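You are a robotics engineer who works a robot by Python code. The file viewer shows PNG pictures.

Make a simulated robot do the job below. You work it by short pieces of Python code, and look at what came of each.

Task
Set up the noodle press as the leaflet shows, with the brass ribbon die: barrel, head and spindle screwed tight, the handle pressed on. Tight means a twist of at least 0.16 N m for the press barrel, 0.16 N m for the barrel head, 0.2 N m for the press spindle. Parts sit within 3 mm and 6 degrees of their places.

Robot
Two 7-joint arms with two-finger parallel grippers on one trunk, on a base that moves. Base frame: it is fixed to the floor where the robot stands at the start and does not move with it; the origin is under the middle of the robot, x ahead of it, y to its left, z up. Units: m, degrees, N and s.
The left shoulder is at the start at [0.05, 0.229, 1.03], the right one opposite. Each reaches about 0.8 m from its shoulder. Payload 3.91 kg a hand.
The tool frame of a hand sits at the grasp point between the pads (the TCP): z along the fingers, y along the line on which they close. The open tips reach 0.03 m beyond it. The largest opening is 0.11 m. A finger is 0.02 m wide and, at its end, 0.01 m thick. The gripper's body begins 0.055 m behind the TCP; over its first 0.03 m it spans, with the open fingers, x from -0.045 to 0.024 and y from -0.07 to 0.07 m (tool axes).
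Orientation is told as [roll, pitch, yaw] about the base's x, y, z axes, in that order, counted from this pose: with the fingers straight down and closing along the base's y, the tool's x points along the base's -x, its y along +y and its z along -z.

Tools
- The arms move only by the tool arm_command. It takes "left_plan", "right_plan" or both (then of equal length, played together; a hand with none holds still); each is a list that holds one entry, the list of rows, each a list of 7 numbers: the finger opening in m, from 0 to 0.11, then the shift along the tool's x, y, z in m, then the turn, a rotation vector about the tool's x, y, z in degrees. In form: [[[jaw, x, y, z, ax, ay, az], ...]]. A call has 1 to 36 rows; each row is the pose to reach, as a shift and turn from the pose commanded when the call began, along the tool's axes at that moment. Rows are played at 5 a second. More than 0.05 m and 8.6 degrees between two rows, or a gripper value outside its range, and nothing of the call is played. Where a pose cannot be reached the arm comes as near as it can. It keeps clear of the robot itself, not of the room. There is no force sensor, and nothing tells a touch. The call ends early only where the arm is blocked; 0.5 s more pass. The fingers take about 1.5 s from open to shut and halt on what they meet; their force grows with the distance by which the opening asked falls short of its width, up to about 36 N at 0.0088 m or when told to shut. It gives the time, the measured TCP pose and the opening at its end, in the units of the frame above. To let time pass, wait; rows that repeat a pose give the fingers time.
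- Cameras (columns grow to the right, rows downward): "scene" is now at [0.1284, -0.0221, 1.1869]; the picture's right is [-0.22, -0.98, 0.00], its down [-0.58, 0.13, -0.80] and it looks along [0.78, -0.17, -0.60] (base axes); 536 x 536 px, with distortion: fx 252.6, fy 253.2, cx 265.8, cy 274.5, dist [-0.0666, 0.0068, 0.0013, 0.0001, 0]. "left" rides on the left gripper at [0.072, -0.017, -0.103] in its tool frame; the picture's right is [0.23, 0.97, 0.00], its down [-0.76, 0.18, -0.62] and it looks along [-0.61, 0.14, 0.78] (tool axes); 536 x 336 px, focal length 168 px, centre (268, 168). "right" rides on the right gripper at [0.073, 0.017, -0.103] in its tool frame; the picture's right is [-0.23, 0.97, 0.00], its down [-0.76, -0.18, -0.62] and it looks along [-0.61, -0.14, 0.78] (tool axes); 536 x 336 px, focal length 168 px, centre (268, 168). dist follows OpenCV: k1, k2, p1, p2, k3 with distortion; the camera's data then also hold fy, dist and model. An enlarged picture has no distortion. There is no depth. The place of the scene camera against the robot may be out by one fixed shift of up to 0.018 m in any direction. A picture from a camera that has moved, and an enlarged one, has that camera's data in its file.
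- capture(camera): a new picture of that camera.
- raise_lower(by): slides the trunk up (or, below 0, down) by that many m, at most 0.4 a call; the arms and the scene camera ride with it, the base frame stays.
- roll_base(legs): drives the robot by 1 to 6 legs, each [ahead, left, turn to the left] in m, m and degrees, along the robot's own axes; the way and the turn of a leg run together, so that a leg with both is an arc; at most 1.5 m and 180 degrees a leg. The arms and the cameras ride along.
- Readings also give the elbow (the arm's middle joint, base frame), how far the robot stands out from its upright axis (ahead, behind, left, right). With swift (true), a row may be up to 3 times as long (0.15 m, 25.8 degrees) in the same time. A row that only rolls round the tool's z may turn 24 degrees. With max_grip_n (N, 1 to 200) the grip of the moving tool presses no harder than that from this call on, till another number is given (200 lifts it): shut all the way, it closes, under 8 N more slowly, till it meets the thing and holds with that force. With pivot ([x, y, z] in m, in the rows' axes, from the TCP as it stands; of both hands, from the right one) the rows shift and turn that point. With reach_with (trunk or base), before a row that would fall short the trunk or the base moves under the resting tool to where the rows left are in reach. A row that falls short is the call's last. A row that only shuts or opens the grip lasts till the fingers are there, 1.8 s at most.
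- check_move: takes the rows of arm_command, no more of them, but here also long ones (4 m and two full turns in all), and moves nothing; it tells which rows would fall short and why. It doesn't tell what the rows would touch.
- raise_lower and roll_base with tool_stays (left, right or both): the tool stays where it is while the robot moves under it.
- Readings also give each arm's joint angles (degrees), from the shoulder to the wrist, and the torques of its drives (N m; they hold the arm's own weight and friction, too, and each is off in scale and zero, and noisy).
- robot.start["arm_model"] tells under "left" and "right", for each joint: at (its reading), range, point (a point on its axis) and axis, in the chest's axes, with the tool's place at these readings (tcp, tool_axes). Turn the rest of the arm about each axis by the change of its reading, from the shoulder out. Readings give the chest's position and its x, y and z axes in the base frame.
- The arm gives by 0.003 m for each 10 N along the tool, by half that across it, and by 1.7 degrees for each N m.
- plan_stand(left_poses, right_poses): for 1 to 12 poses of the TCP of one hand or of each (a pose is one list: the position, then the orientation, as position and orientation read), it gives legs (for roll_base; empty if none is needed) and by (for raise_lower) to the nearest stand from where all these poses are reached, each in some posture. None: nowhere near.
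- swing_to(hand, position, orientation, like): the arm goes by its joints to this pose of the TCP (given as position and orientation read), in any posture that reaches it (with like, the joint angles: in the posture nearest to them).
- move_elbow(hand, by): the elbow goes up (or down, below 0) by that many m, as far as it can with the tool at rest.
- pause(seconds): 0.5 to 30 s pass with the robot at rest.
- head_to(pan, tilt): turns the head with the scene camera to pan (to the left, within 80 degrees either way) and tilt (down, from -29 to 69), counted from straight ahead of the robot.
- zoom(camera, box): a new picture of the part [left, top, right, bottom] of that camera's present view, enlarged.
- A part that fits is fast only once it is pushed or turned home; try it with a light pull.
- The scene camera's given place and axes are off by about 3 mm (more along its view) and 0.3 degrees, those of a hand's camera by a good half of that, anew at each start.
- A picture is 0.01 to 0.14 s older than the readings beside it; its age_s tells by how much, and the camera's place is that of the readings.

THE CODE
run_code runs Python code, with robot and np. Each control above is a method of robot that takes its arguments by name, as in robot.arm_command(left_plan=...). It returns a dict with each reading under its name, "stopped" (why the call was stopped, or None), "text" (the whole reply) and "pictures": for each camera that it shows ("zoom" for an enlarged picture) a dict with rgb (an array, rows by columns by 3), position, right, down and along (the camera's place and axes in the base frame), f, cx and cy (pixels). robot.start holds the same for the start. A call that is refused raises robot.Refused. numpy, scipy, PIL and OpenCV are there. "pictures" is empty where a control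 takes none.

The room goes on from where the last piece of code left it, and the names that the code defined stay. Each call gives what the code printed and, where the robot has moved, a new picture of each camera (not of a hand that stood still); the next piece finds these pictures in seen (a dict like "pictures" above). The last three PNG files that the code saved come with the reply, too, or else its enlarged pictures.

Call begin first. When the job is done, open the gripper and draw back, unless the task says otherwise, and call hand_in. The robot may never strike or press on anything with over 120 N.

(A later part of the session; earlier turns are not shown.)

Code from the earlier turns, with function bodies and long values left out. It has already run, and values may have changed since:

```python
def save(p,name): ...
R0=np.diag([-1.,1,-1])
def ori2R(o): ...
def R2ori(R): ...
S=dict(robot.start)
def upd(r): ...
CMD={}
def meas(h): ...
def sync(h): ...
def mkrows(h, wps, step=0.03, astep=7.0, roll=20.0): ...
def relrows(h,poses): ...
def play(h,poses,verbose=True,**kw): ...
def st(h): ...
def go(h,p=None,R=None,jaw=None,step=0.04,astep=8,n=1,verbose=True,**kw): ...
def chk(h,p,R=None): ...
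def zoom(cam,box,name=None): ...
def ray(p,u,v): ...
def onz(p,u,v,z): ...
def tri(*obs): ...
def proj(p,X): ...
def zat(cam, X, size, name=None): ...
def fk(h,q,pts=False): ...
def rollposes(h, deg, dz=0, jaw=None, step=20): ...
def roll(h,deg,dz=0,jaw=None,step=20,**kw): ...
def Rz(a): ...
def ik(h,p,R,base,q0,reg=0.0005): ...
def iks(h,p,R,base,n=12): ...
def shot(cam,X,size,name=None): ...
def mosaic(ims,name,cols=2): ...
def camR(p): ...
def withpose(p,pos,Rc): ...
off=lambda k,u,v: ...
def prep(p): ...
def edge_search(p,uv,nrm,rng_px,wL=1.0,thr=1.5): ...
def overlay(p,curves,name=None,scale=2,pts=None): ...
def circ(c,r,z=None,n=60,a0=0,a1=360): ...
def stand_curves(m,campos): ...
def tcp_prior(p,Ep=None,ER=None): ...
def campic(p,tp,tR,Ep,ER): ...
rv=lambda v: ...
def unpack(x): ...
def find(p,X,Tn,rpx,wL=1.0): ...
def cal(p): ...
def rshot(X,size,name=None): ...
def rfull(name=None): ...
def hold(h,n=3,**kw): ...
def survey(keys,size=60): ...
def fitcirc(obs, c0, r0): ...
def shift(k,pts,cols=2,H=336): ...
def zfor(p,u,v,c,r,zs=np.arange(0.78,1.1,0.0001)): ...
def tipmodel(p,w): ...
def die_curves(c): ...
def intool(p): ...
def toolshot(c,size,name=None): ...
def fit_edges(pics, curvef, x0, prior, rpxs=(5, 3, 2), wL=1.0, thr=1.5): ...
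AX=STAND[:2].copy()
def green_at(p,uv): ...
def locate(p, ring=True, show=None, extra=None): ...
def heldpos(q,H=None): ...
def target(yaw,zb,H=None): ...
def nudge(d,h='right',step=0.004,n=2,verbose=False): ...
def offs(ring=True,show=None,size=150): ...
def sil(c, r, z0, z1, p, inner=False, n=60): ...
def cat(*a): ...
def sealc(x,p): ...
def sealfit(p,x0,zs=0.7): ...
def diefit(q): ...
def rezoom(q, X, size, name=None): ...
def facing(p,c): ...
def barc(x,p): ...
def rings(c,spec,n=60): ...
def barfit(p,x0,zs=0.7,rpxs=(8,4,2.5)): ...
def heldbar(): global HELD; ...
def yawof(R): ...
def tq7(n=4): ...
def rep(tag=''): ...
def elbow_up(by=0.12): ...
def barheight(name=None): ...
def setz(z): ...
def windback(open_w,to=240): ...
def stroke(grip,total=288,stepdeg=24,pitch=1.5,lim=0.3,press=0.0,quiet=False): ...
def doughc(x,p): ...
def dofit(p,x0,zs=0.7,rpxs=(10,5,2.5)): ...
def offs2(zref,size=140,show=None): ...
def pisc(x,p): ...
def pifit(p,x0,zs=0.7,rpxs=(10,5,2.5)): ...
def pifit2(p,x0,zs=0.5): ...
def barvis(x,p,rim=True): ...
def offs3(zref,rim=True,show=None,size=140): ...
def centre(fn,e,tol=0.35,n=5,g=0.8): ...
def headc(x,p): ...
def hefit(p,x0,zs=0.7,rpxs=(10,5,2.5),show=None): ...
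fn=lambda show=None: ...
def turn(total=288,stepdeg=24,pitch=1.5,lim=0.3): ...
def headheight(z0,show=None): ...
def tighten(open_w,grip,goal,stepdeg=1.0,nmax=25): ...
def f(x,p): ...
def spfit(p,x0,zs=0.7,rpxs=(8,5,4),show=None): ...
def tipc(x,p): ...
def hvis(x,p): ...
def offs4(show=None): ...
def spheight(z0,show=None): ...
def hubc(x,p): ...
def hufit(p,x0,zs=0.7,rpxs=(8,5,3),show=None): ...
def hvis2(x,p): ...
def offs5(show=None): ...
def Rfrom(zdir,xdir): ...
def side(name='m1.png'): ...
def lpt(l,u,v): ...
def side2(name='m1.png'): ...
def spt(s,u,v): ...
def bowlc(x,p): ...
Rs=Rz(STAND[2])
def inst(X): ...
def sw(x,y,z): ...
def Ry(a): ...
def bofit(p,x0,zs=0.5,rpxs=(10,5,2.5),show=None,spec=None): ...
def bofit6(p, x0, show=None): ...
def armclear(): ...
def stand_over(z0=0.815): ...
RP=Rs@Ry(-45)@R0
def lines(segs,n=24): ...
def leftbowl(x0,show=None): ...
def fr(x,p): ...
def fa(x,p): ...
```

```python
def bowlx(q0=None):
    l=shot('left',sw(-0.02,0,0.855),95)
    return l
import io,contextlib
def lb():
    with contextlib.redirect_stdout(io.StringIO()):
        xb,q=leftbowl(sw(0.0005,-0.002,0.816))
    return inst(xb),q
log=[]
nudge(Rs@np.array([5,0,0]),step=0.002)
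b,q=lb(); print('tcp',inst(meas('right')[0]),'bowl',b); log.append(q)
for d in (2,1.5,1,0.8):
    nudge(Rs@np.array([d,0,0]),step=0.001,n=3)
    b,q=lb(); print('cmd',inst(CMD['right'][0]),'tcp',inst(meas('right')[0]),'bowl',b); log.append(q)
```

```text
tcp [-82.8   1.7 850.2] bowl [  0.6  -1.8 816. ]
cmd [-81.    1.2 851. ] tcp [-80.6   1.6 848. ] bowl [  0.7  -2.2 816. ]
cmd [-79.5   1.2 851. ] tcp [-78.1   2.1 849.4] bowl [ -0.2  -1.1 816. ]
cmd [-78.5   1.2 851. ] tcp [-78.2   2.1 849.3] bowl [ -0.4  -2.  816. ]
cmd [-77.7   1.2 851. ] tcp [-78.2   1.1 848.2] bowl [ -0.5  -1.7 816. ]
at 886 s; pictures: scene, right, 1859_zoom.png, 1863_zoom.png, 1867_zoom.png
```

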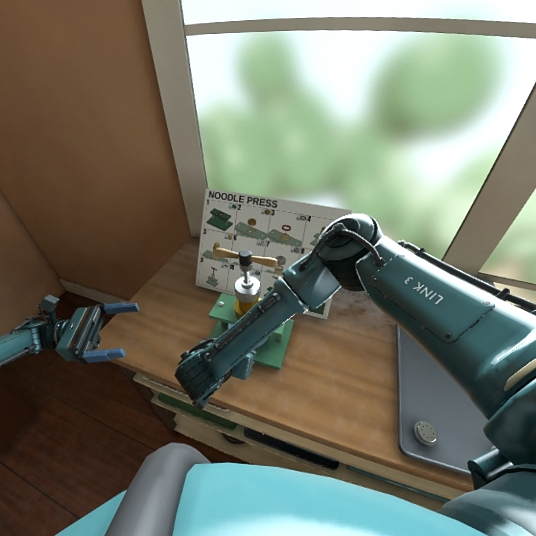

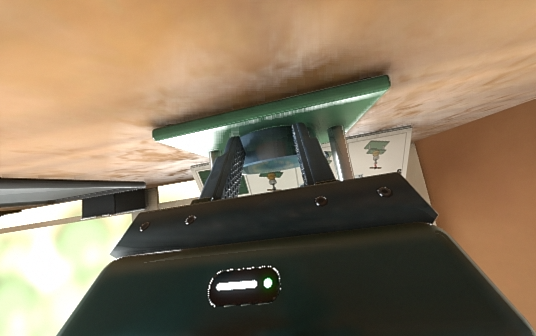

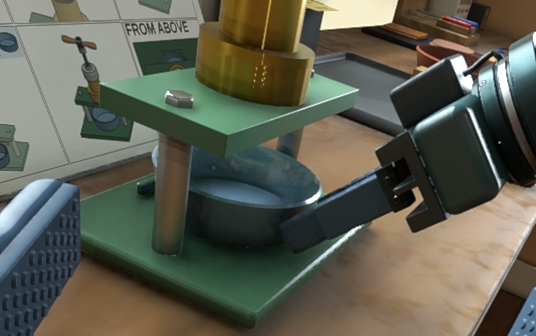

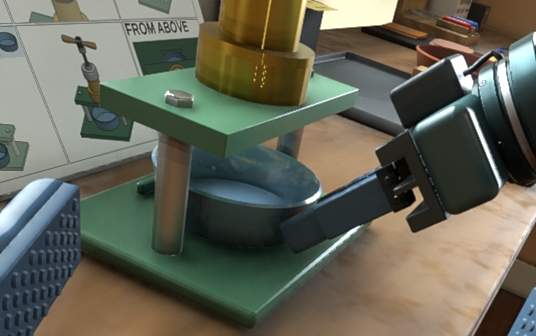

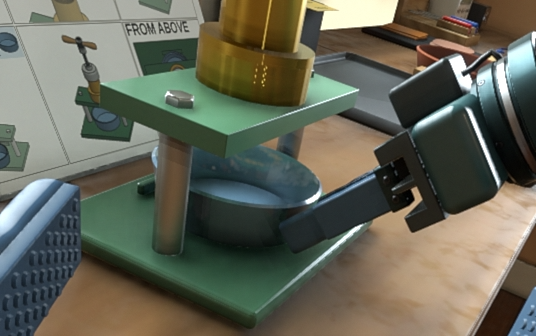

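```python
import cv2
def gray(p): return cv2.GaussianBlur(cv2.cvtColor(np.ascontiguousarray(p['rgb']),cv2.COLOR_RGB2GRAY).astype(np.float32),(0,0),0.8)
def pshift(a,b,box):
    x0,y0,x1,y1=box; A=gray(a); B=gray(b); T=A[y0:y1,x0:x1]; m=8
    M=cv2.matchTemplate(B[y0-m:y1+m,x0-m:x1+m],T,cv2.TM_CCOEFF_NORMED); j,i=np.unravel_index(M.argmax(),M.shape)
    sub=lambda l,c,r:0.5*(l-r)/(l-2*c+r)
    try: return np.round([i-m+sub(M[j,i-1],M[j,i],M[j,i+1]), j-m+sub(M[j-1,i],M[j,i],M[j+1,i]),M.max()],2)
    except: return None
print(log[0]['rgb'].shape)
pp=proj(log[0],np.array([sw(0,0,0.82),sw(0.001,0,0.82)])); print('px per mm',pp[1]-pp[0])
def rep(q): print('stand',pshift(log[0],q,(155,85,235,155)),'inner',pshift(log[0],q,(195,172,275,215)),'rimR',pshift(log[0],q,(295,165,326,196)))
for q in log: rep(q)
for d in (0.8,0.8):
    nudge(Rs@np.array([d,0,0]),step=0.001,n=3)
    b,q=lb(); print('cmd',inst(CMD['right'][0]),'tcp',inst(meas('right')[0]),'bowl',b); log.append(q); rep(q)
```

```text
(336, 536, 3)
px per mm [-1.2457 -0.5301]
stand [ 0. -0.  1.] inner [-0.01  0.    1.  ] rimR [ 0.   -0.03  1.  ]
stand [ 0.21 -0.08  1.  ] inner [ 0.15 -0.09  1.  ] rimR [0.06 0.   1.  ]
stand [-0.03 -0.11  0.99] inner [ 0.02 -0.11  1.  ] rimR [-0.37 -0.26  0.99]
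stand [ 0.13 -0.31  0.99] inner [ 0.57 -0.16  1.  ] rimR [-0.53  0.01  0.99]
stand [ 0.01 -0.06  1.  ] inner [ 0.   -0.13  1.  ] rimR [-0.47 -0.31  0.99]
cmd [-76.9   1.2 851. ] tcp [-75.6   1.1 849.5] bowl [  0.8  -2.1 816. ]
stand [ 0.01 -0.08  0.99] inner [-2.06 -0.99  1.  ] rimR [-2.03 -0.97  0.99]
cmd [-76.1   1.2 851. ] tcp [-74.8   1.9 850.3] bowl [  1.5  -1.6 816. ]
stand [-0.03 -0.06  0.99] inner [-2.02 -1.22  0.99] rimR [-3.24 -1.39  0.99]
at 888 s; pictures: scene, 1872_zoom.png, 1876_zoom.png
```

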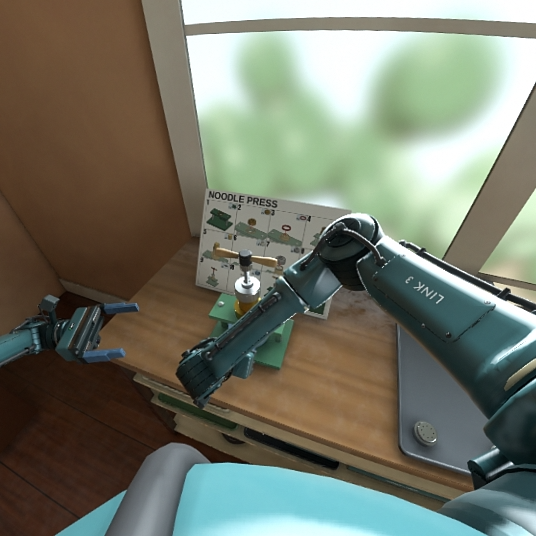

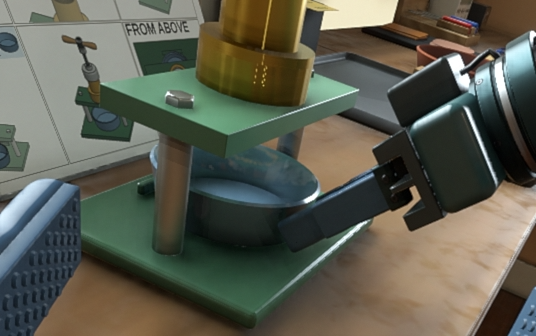

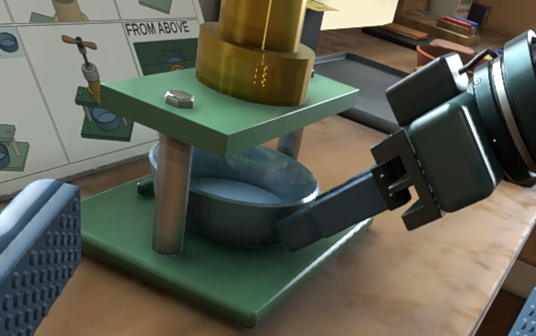

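```python
go('right',sw(-0.088,0.0012,0.851),step=0.006)
go('right',sw(-0.138,0,0.850),step=0.02)
hold('right',2)
b,q=lb(); print(b); rep(q)
xb,q=leftbowl(sw(0.001,0,0.816),'lb.png')
fr=shot('right',sw(-0.02,0,0.84),90,'fr.png')
```

```text
right t 888.7 pos [0.6288 0.0941 0.8497] ori [-0.2, -45.0, 7.6] w 0.0451 err mm [ 1.8  2.2 -1.3] rot [-0.1 -0.   0. ] q [81.2, 0.6, -125.6, 95.1, 45.7, -90.8, 143.8]
right t 889.7 pos [0.578  0.084  0.8488] ori [-0.1, -45.0, 7.6] w 0.0451 err mm [ 0.4 -0.3 -1.2] rot [-0.1 -0.   0.1] q [78.0, -3.6, -124.2, 97.6, 46.0, -97.4, 148.4]
right t 890.1 pos [0.578  0.0841 0.8485] ori [-0.2, -44.9, 7.5] w 0.0451 err mm [ 0.4 -0.2 -1.5] rot [-0.2  0.1 -0.1] q [78.0, -3.6, -124.2, 97.6, 46.0, -97.4, 148.3]
[  3.3  -2.2 816. ]
stand [ 0.01 -0.09  1.  ] inner [-1.8  -1.13  0.99] rimR [-3.2  -1.33  0.99]
left cam corr [ 0.83 -3.12  0.54  0.09  0.21  0.05]
bowl [  3.3  -2.2 816. ] (71, 0.99)
at 890 s; pictures: scene, right, lb.png, fr.png
```

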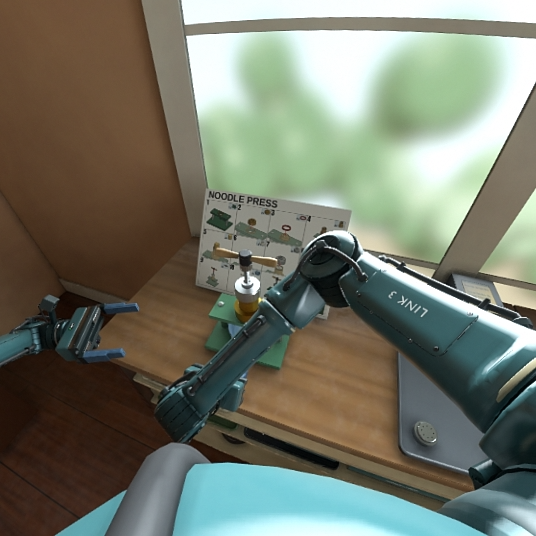

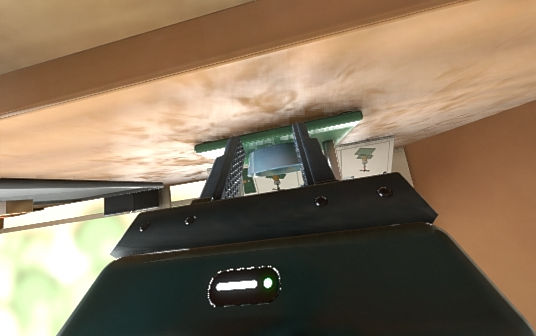

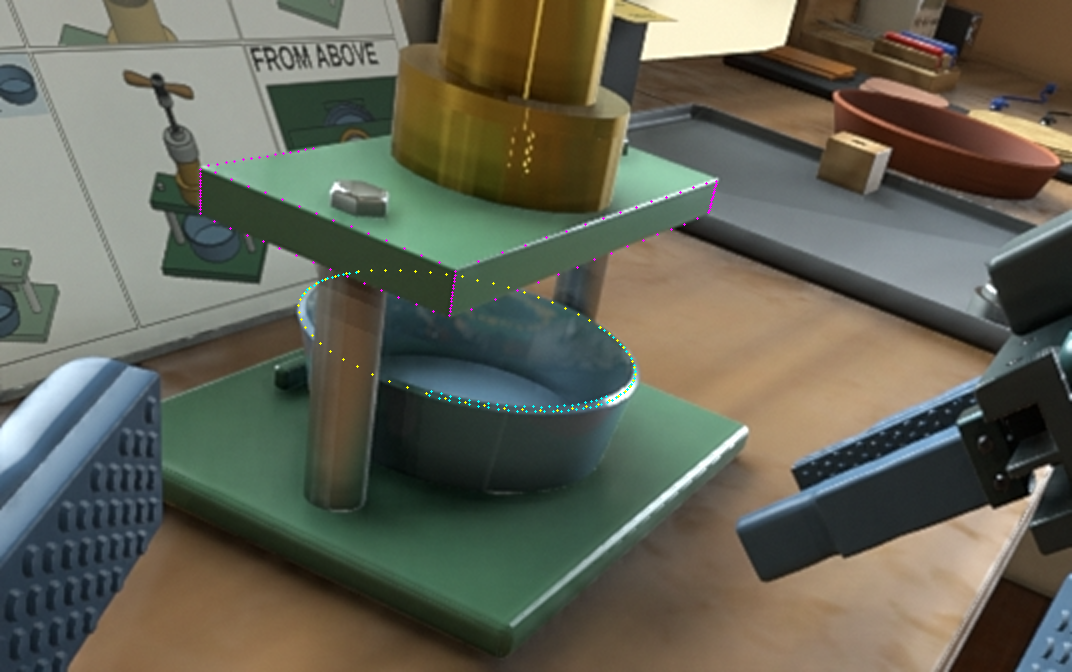

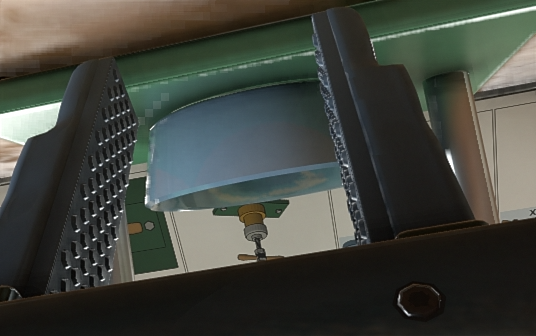

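```python
go('right',sw(-0.16,0,0.90),step=0.02)
armclear()
go('right',np.array([0.575,0.06,0.95]),Rs@R0,jaw=0.11,step=0.02,astep=6)
armclear()
go('right',np.array([0.60,0.03,1.12]))
armclear()
Rtop=np.array([[0.1295,-0.9916,0],[-0.9916,-0.1295,0],[0,0,-1.]]); U,_,Vt=np.linalg.svd(Rtop); Rtop=U@Vt
go('right',np.array([0.66,0.03,1.18]),Rtop)
go('right',np.array([0.7228,0.1767,1.17]))
hold('right',2)
t=shot('right',sw(0,0,0.85),70,'rt.png')
print(inst(t['position']))
```

```text
right t 891.2 pos [0.5555 0.0817 0.9   ] ori [-0.2, -44.9, 7.5] w 0.0451 err mm [-0.3  0.3  0. ] rot [-0.2  0.1 -0.1] q [82.5, -4.3, -118.7, 104.4, 51.3, -103.9, 149.3]
forearm axis to handle [0.154, 0.188, 0.235] elbow [ 0.6597 -0.0693  1.1653] wrist [0.4248 0.0652 1.0344]
right t 893.3 pos [0.5752 0.0601 0.9486] ori [0.3, 0.2, 7.6] w 0.11 err mm [ 0.2  0.1 -1.4] rot [0.3 0.2 0.2] q [83.9, 23.1, -97.5, 109.5, 81.4, -82.4, 120.0]
forearm axis to handle [0.14, 0.154, 0.184] elbow [ 0.7413 -0.188   1.1791] wrist [0.5758 0.0596 1.1375]
right t 894.8 pos [0.6018 0.0305 1.1172] ori [0.3, 0.1, 7.6] w 0.11 err mm [ 1.8  0.5 -2.8] rot [0.3 0.1 0.2] q [100.2, 30.5, -83.4, 112.9, 102.7, -97.1, 116.4]
forearm axis to handle [0.257, 0.267, 0.298] elbow [ 0.7515 -0.2281  1.2647] wrist [0.6017 0.0292 1.3073]
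right t 897.8 pos [0.6612 0.029  1.1767] ori [-0.2, -0.3, 97.6] w 0.11 err mm [ 1.2 -1.  -3.3] rot [ 0.3 -0.2  0.2] q [107.8, 33.7, -84.1, 101.9, 107.9, -101.9, 13.5]
right t 899.1 pos [0.7221 0.1763 1.1687] ori [0.0, 0.0, 97.5] w 0.11 err mm [-0.7 -0.4 -1.3] rot [0.  0.  0.1] q [104.7, 6.6, -87.8, 52.8, 99.4, -101.9, -9.8]
right t 899.5 pos [0.7224 0.1761 1.1684] ori [-0.2, -0.1, 97.5] w 0.11 err mm [-0.4 -0.6 -1.6] rot [ 0.1 -0.2  0.1] q [104.7, 6.8, -87.8, 53.2, 99.3, -101.6, -9.6]
[   1.6   -1.  1271.1]
at 900 s; pictures: scene, right, rt.png
```

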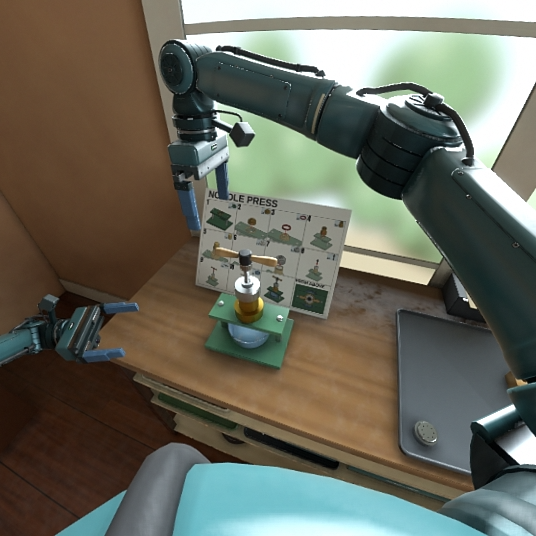

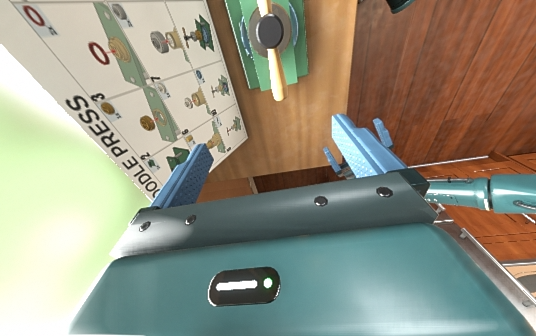

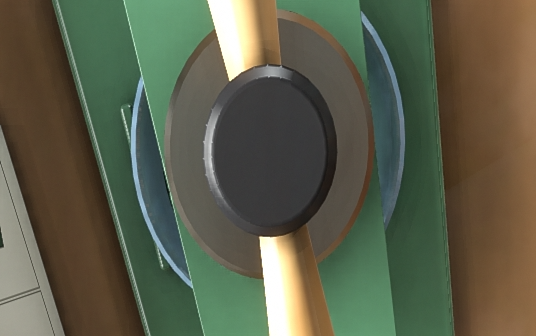

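```python
from PIL import Image
from scipy.ndimage import map_coordinates
t2=shot('right',sw(0,0,0.85),56)
def rect(p,z,half=0.075,res=0.0002):
    g=np.arange(-half,half+1e-9,res); xx,yy=np.meshgrid(g,-g)
    P=np.stack([AX[0]+Rs[0,0]*xx+Rs[0,1]*yy,AX[1]+Rs[1,0]*xx+Rs[1,1]*yy,z+0*xx],-1).reshape(-1,3)
    uv=proj(p,P); im=np.stack([map_coordinates(p['rgb'][...,c].astype(float),[uv[:,1],uv[:,0]],order=1) for c in range(3)],-1).reshape(len(g),len(g),3)
    return im.astype(np.uint8),g
im,g=rect(t,0.847); Image.fromarray(im).save('rect.png')
def ringfit(p,z,r,arcs,x0=(0,0),rpx=(8,4,2.5)):
    def fb(x,p_): return rings(np.r_[x[:2]/1000,z],[(x[2]/1000,0,a0+7.44,a1+7.44) for a0,a1 in arcs],160)
    w=sw(x0[0]/1000,x0[1]/1000,z)
    x,e=fit_edges([p],fb,np.r_[w[:2]*1000,r*1000],[5,5,0.5],rpxs=rpx)
    return inst(np.r_[x[:2]/1000,z])[:2],round(x[2],2),e
for p in (t,t2):
    print('rim',ringfit(p,0.847,0.0556,[(-36,36),(144,216)],rpx=(5,3,2)))
# profile across
for yy in (-15,0,15):
    row=im[np.argmin(abs(-g-yy/1000))].astype(float); d=np.linalg.norm(np.gradient(cv2.GaussianBlur(row[None],(0,0),1.2)[0],axis=0),axis=1)
    pk=[i for i in range(2,len(d)-2) if d[i]>5 and d[i]==d[max(0,i-4):i+5].max()]
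    print(yy,[(round(g[i]*1000,1),int(d[i])) for i in pk])
```

```text
rim (array([ 0.1, -0.3]), np.float64(55.82), (64, 0.09))
rim (array([ 0.1, -0.3]), np.float64(55.8), (62, 0.1))
-15 [(np.float64(-69.4), 19), (np.float64(-53.8), 33), (np.float64(-51.8), 24), (np.float64(-41.4), 7), (np.float64(-38.8), 6), (np.float64(-24.8), 15), (np.float64(18.4), 45), (np.float64(22.2), 24), (np.float64(37.4), 12), (np.float64(40.0), 7), (np.float64(42.6), 47), (np.float64(52.0), 38), (np.float64(54.2), 50), (np.float64(66.2), 31), (np.float64(68.6), 17)]
0 [(np.float64(-69.4), 13), (np.float64(-55.6), 32), (np.float64(-54.0), 16), (np.float64(-43.4), 9), (np.float64(-41.2), 8), (np.float64(-28.4), 22), (np.float64(-23.8), 9), (np.float64(22.8), 32), (np.float64(25.8), 20), (np.float64(39.6), 11), (np.float64(42.6), 49), (np.float64(54.2), 34), (np.float64(56.0), 49), (np.float64(66.2), 32), (np.float64(67.4), 24), (np.float64(68.6), 18)]
15 [(np.float64(-69.4), 21), (np.float64(-53.6), 26), (np.float64(-51.6), 10), (np.float64(-43.4), 9), (np.float64(-40.2), 6), (np.float64(-37.6), 9), (np.float64(-23.0), 21), (np.float64(-17.4), 6), (np.float64(36.2), 8), (np.float64(38.6), 7), (np.float64(42.6), 33), (np.float64(51.8), 34), (np.float64(54.0), 40), (np.float64(66.2), 34), (np.float64(68.8), 18)]
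at 900 s; pictures: rect.png
```

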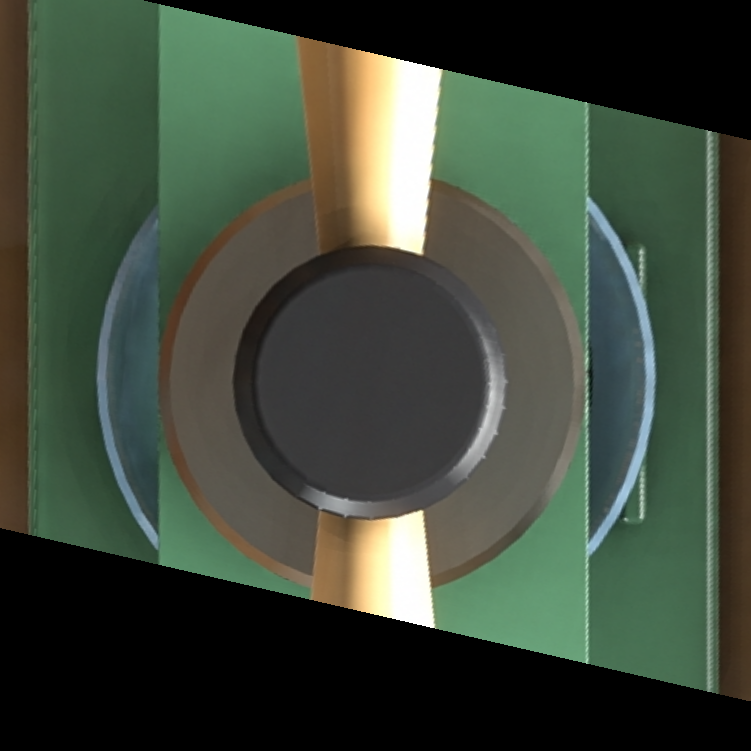

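```python
go('right',np.array([0.70,0.03,1.19]))
go('right',np.array([0.72,-0.15,1.18]))
lfin=shot('left',sw(0,0,0.95),190,'lfin.png')
print(chk('left',np.array([0.47,0.37,1.0]),CMD['left'][1])['text'])
go('left',np.array([0.47,0.37,1.0]))
hold('left',2)
s=shot('scene',sw(0,0,0.95),130,'sfin.png')
print(S['right_opening'] if 'right_opening' in S else [k for k in S])
```

```text
right t 900.8 pos [0.7016 0.0293 1.1891] ori [-0.3, -0.4, 97.5] w 0.11 err mm [ 1.6 -0.7 -0.9] rot [ 0.4 -0.2  0.1] q [108.4, 34.9, -84.7, 95.2, 106.6, -103.7, 5.8]
right t 902.4 pos [ 0.7184 -0.1479  1.1775] ori [-0.1, -0.2, 97.4] w 0.11 err mm [-1.6  2.1 -2.5] rot [ 0.2 -0.1 -0. ] q [109.1, 68.5, -80.9, 120.2, 110.3, -109.0, -1.6]
every row is in reach
every row is in reach
left t 903.5 pos [0.4683 0.37   0.9993] ori [-142.1, 89.8, -20.0] w 0.1098 err mm [-1.7  0.  -0.7] rot [-0.1 -0.2  0.1] q [77.5, 47.2, -117.1, 51.6, 13.6, 95.8, -123.7]
left t 903.9 pos [0.4687 0.3699 0.9988] ori [-150.7, 89.8, -28.7] w 0.1098 err mm [-1.3 -0.1 -1.2] rot [-0.1 -0.2 -0. ] q [77.4, 47.0, -117.1, 51.4, 13.7, 96.0, -123.7]
['stopped', 'text', 't', 'left_position', 'left_orientation', 'left_width', 'left_joint angles', 'left_joint torques', 'left_elbow', 'right_position', 'right_orientation', 'right_width', 'right_joint angles', 'right_joint torques', 'right_elbow', 'trunk travel left (down, up)', 'robot x, y, heading', 'stands out', 'chest position', 'chest axes', 'head pan, tilt', 'pictures', 'arm_model', "left joints allow a turn about the tool's z of", "right joints allow a turn about the tool's z of"]
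at 904 s; pictures: scene, right, left, lfin.png, sfin.png
```

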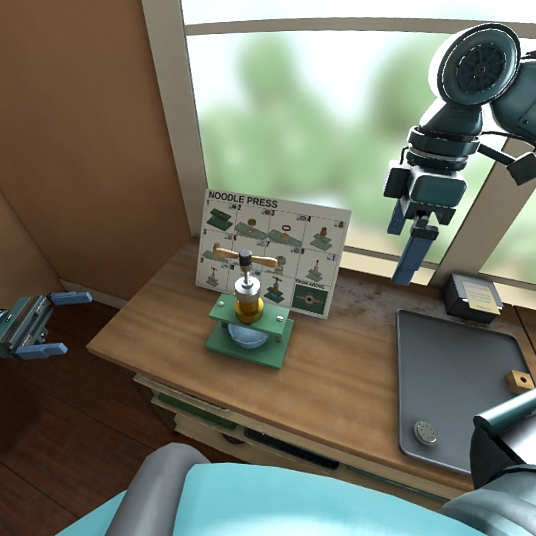

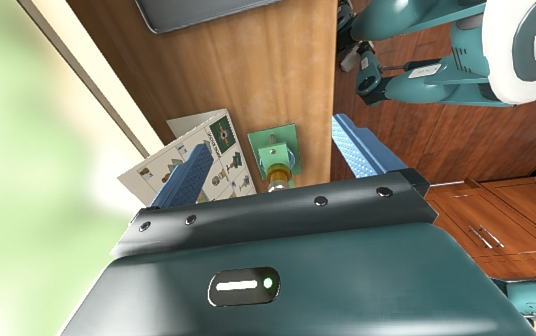

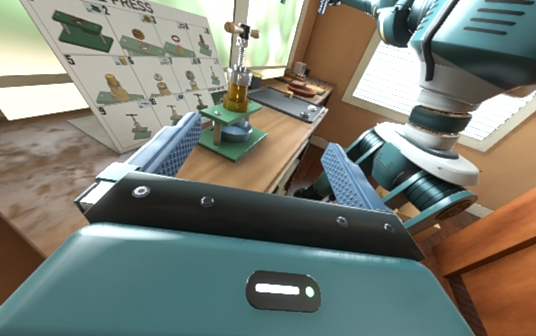

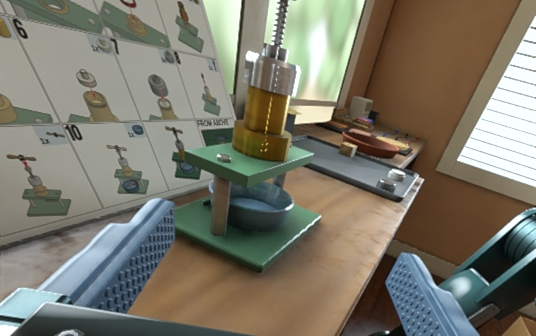

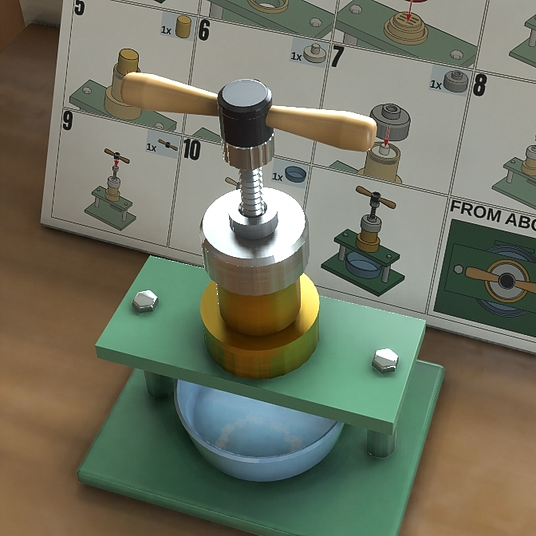

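Request:
hand_in()

```text
Handed in.
```

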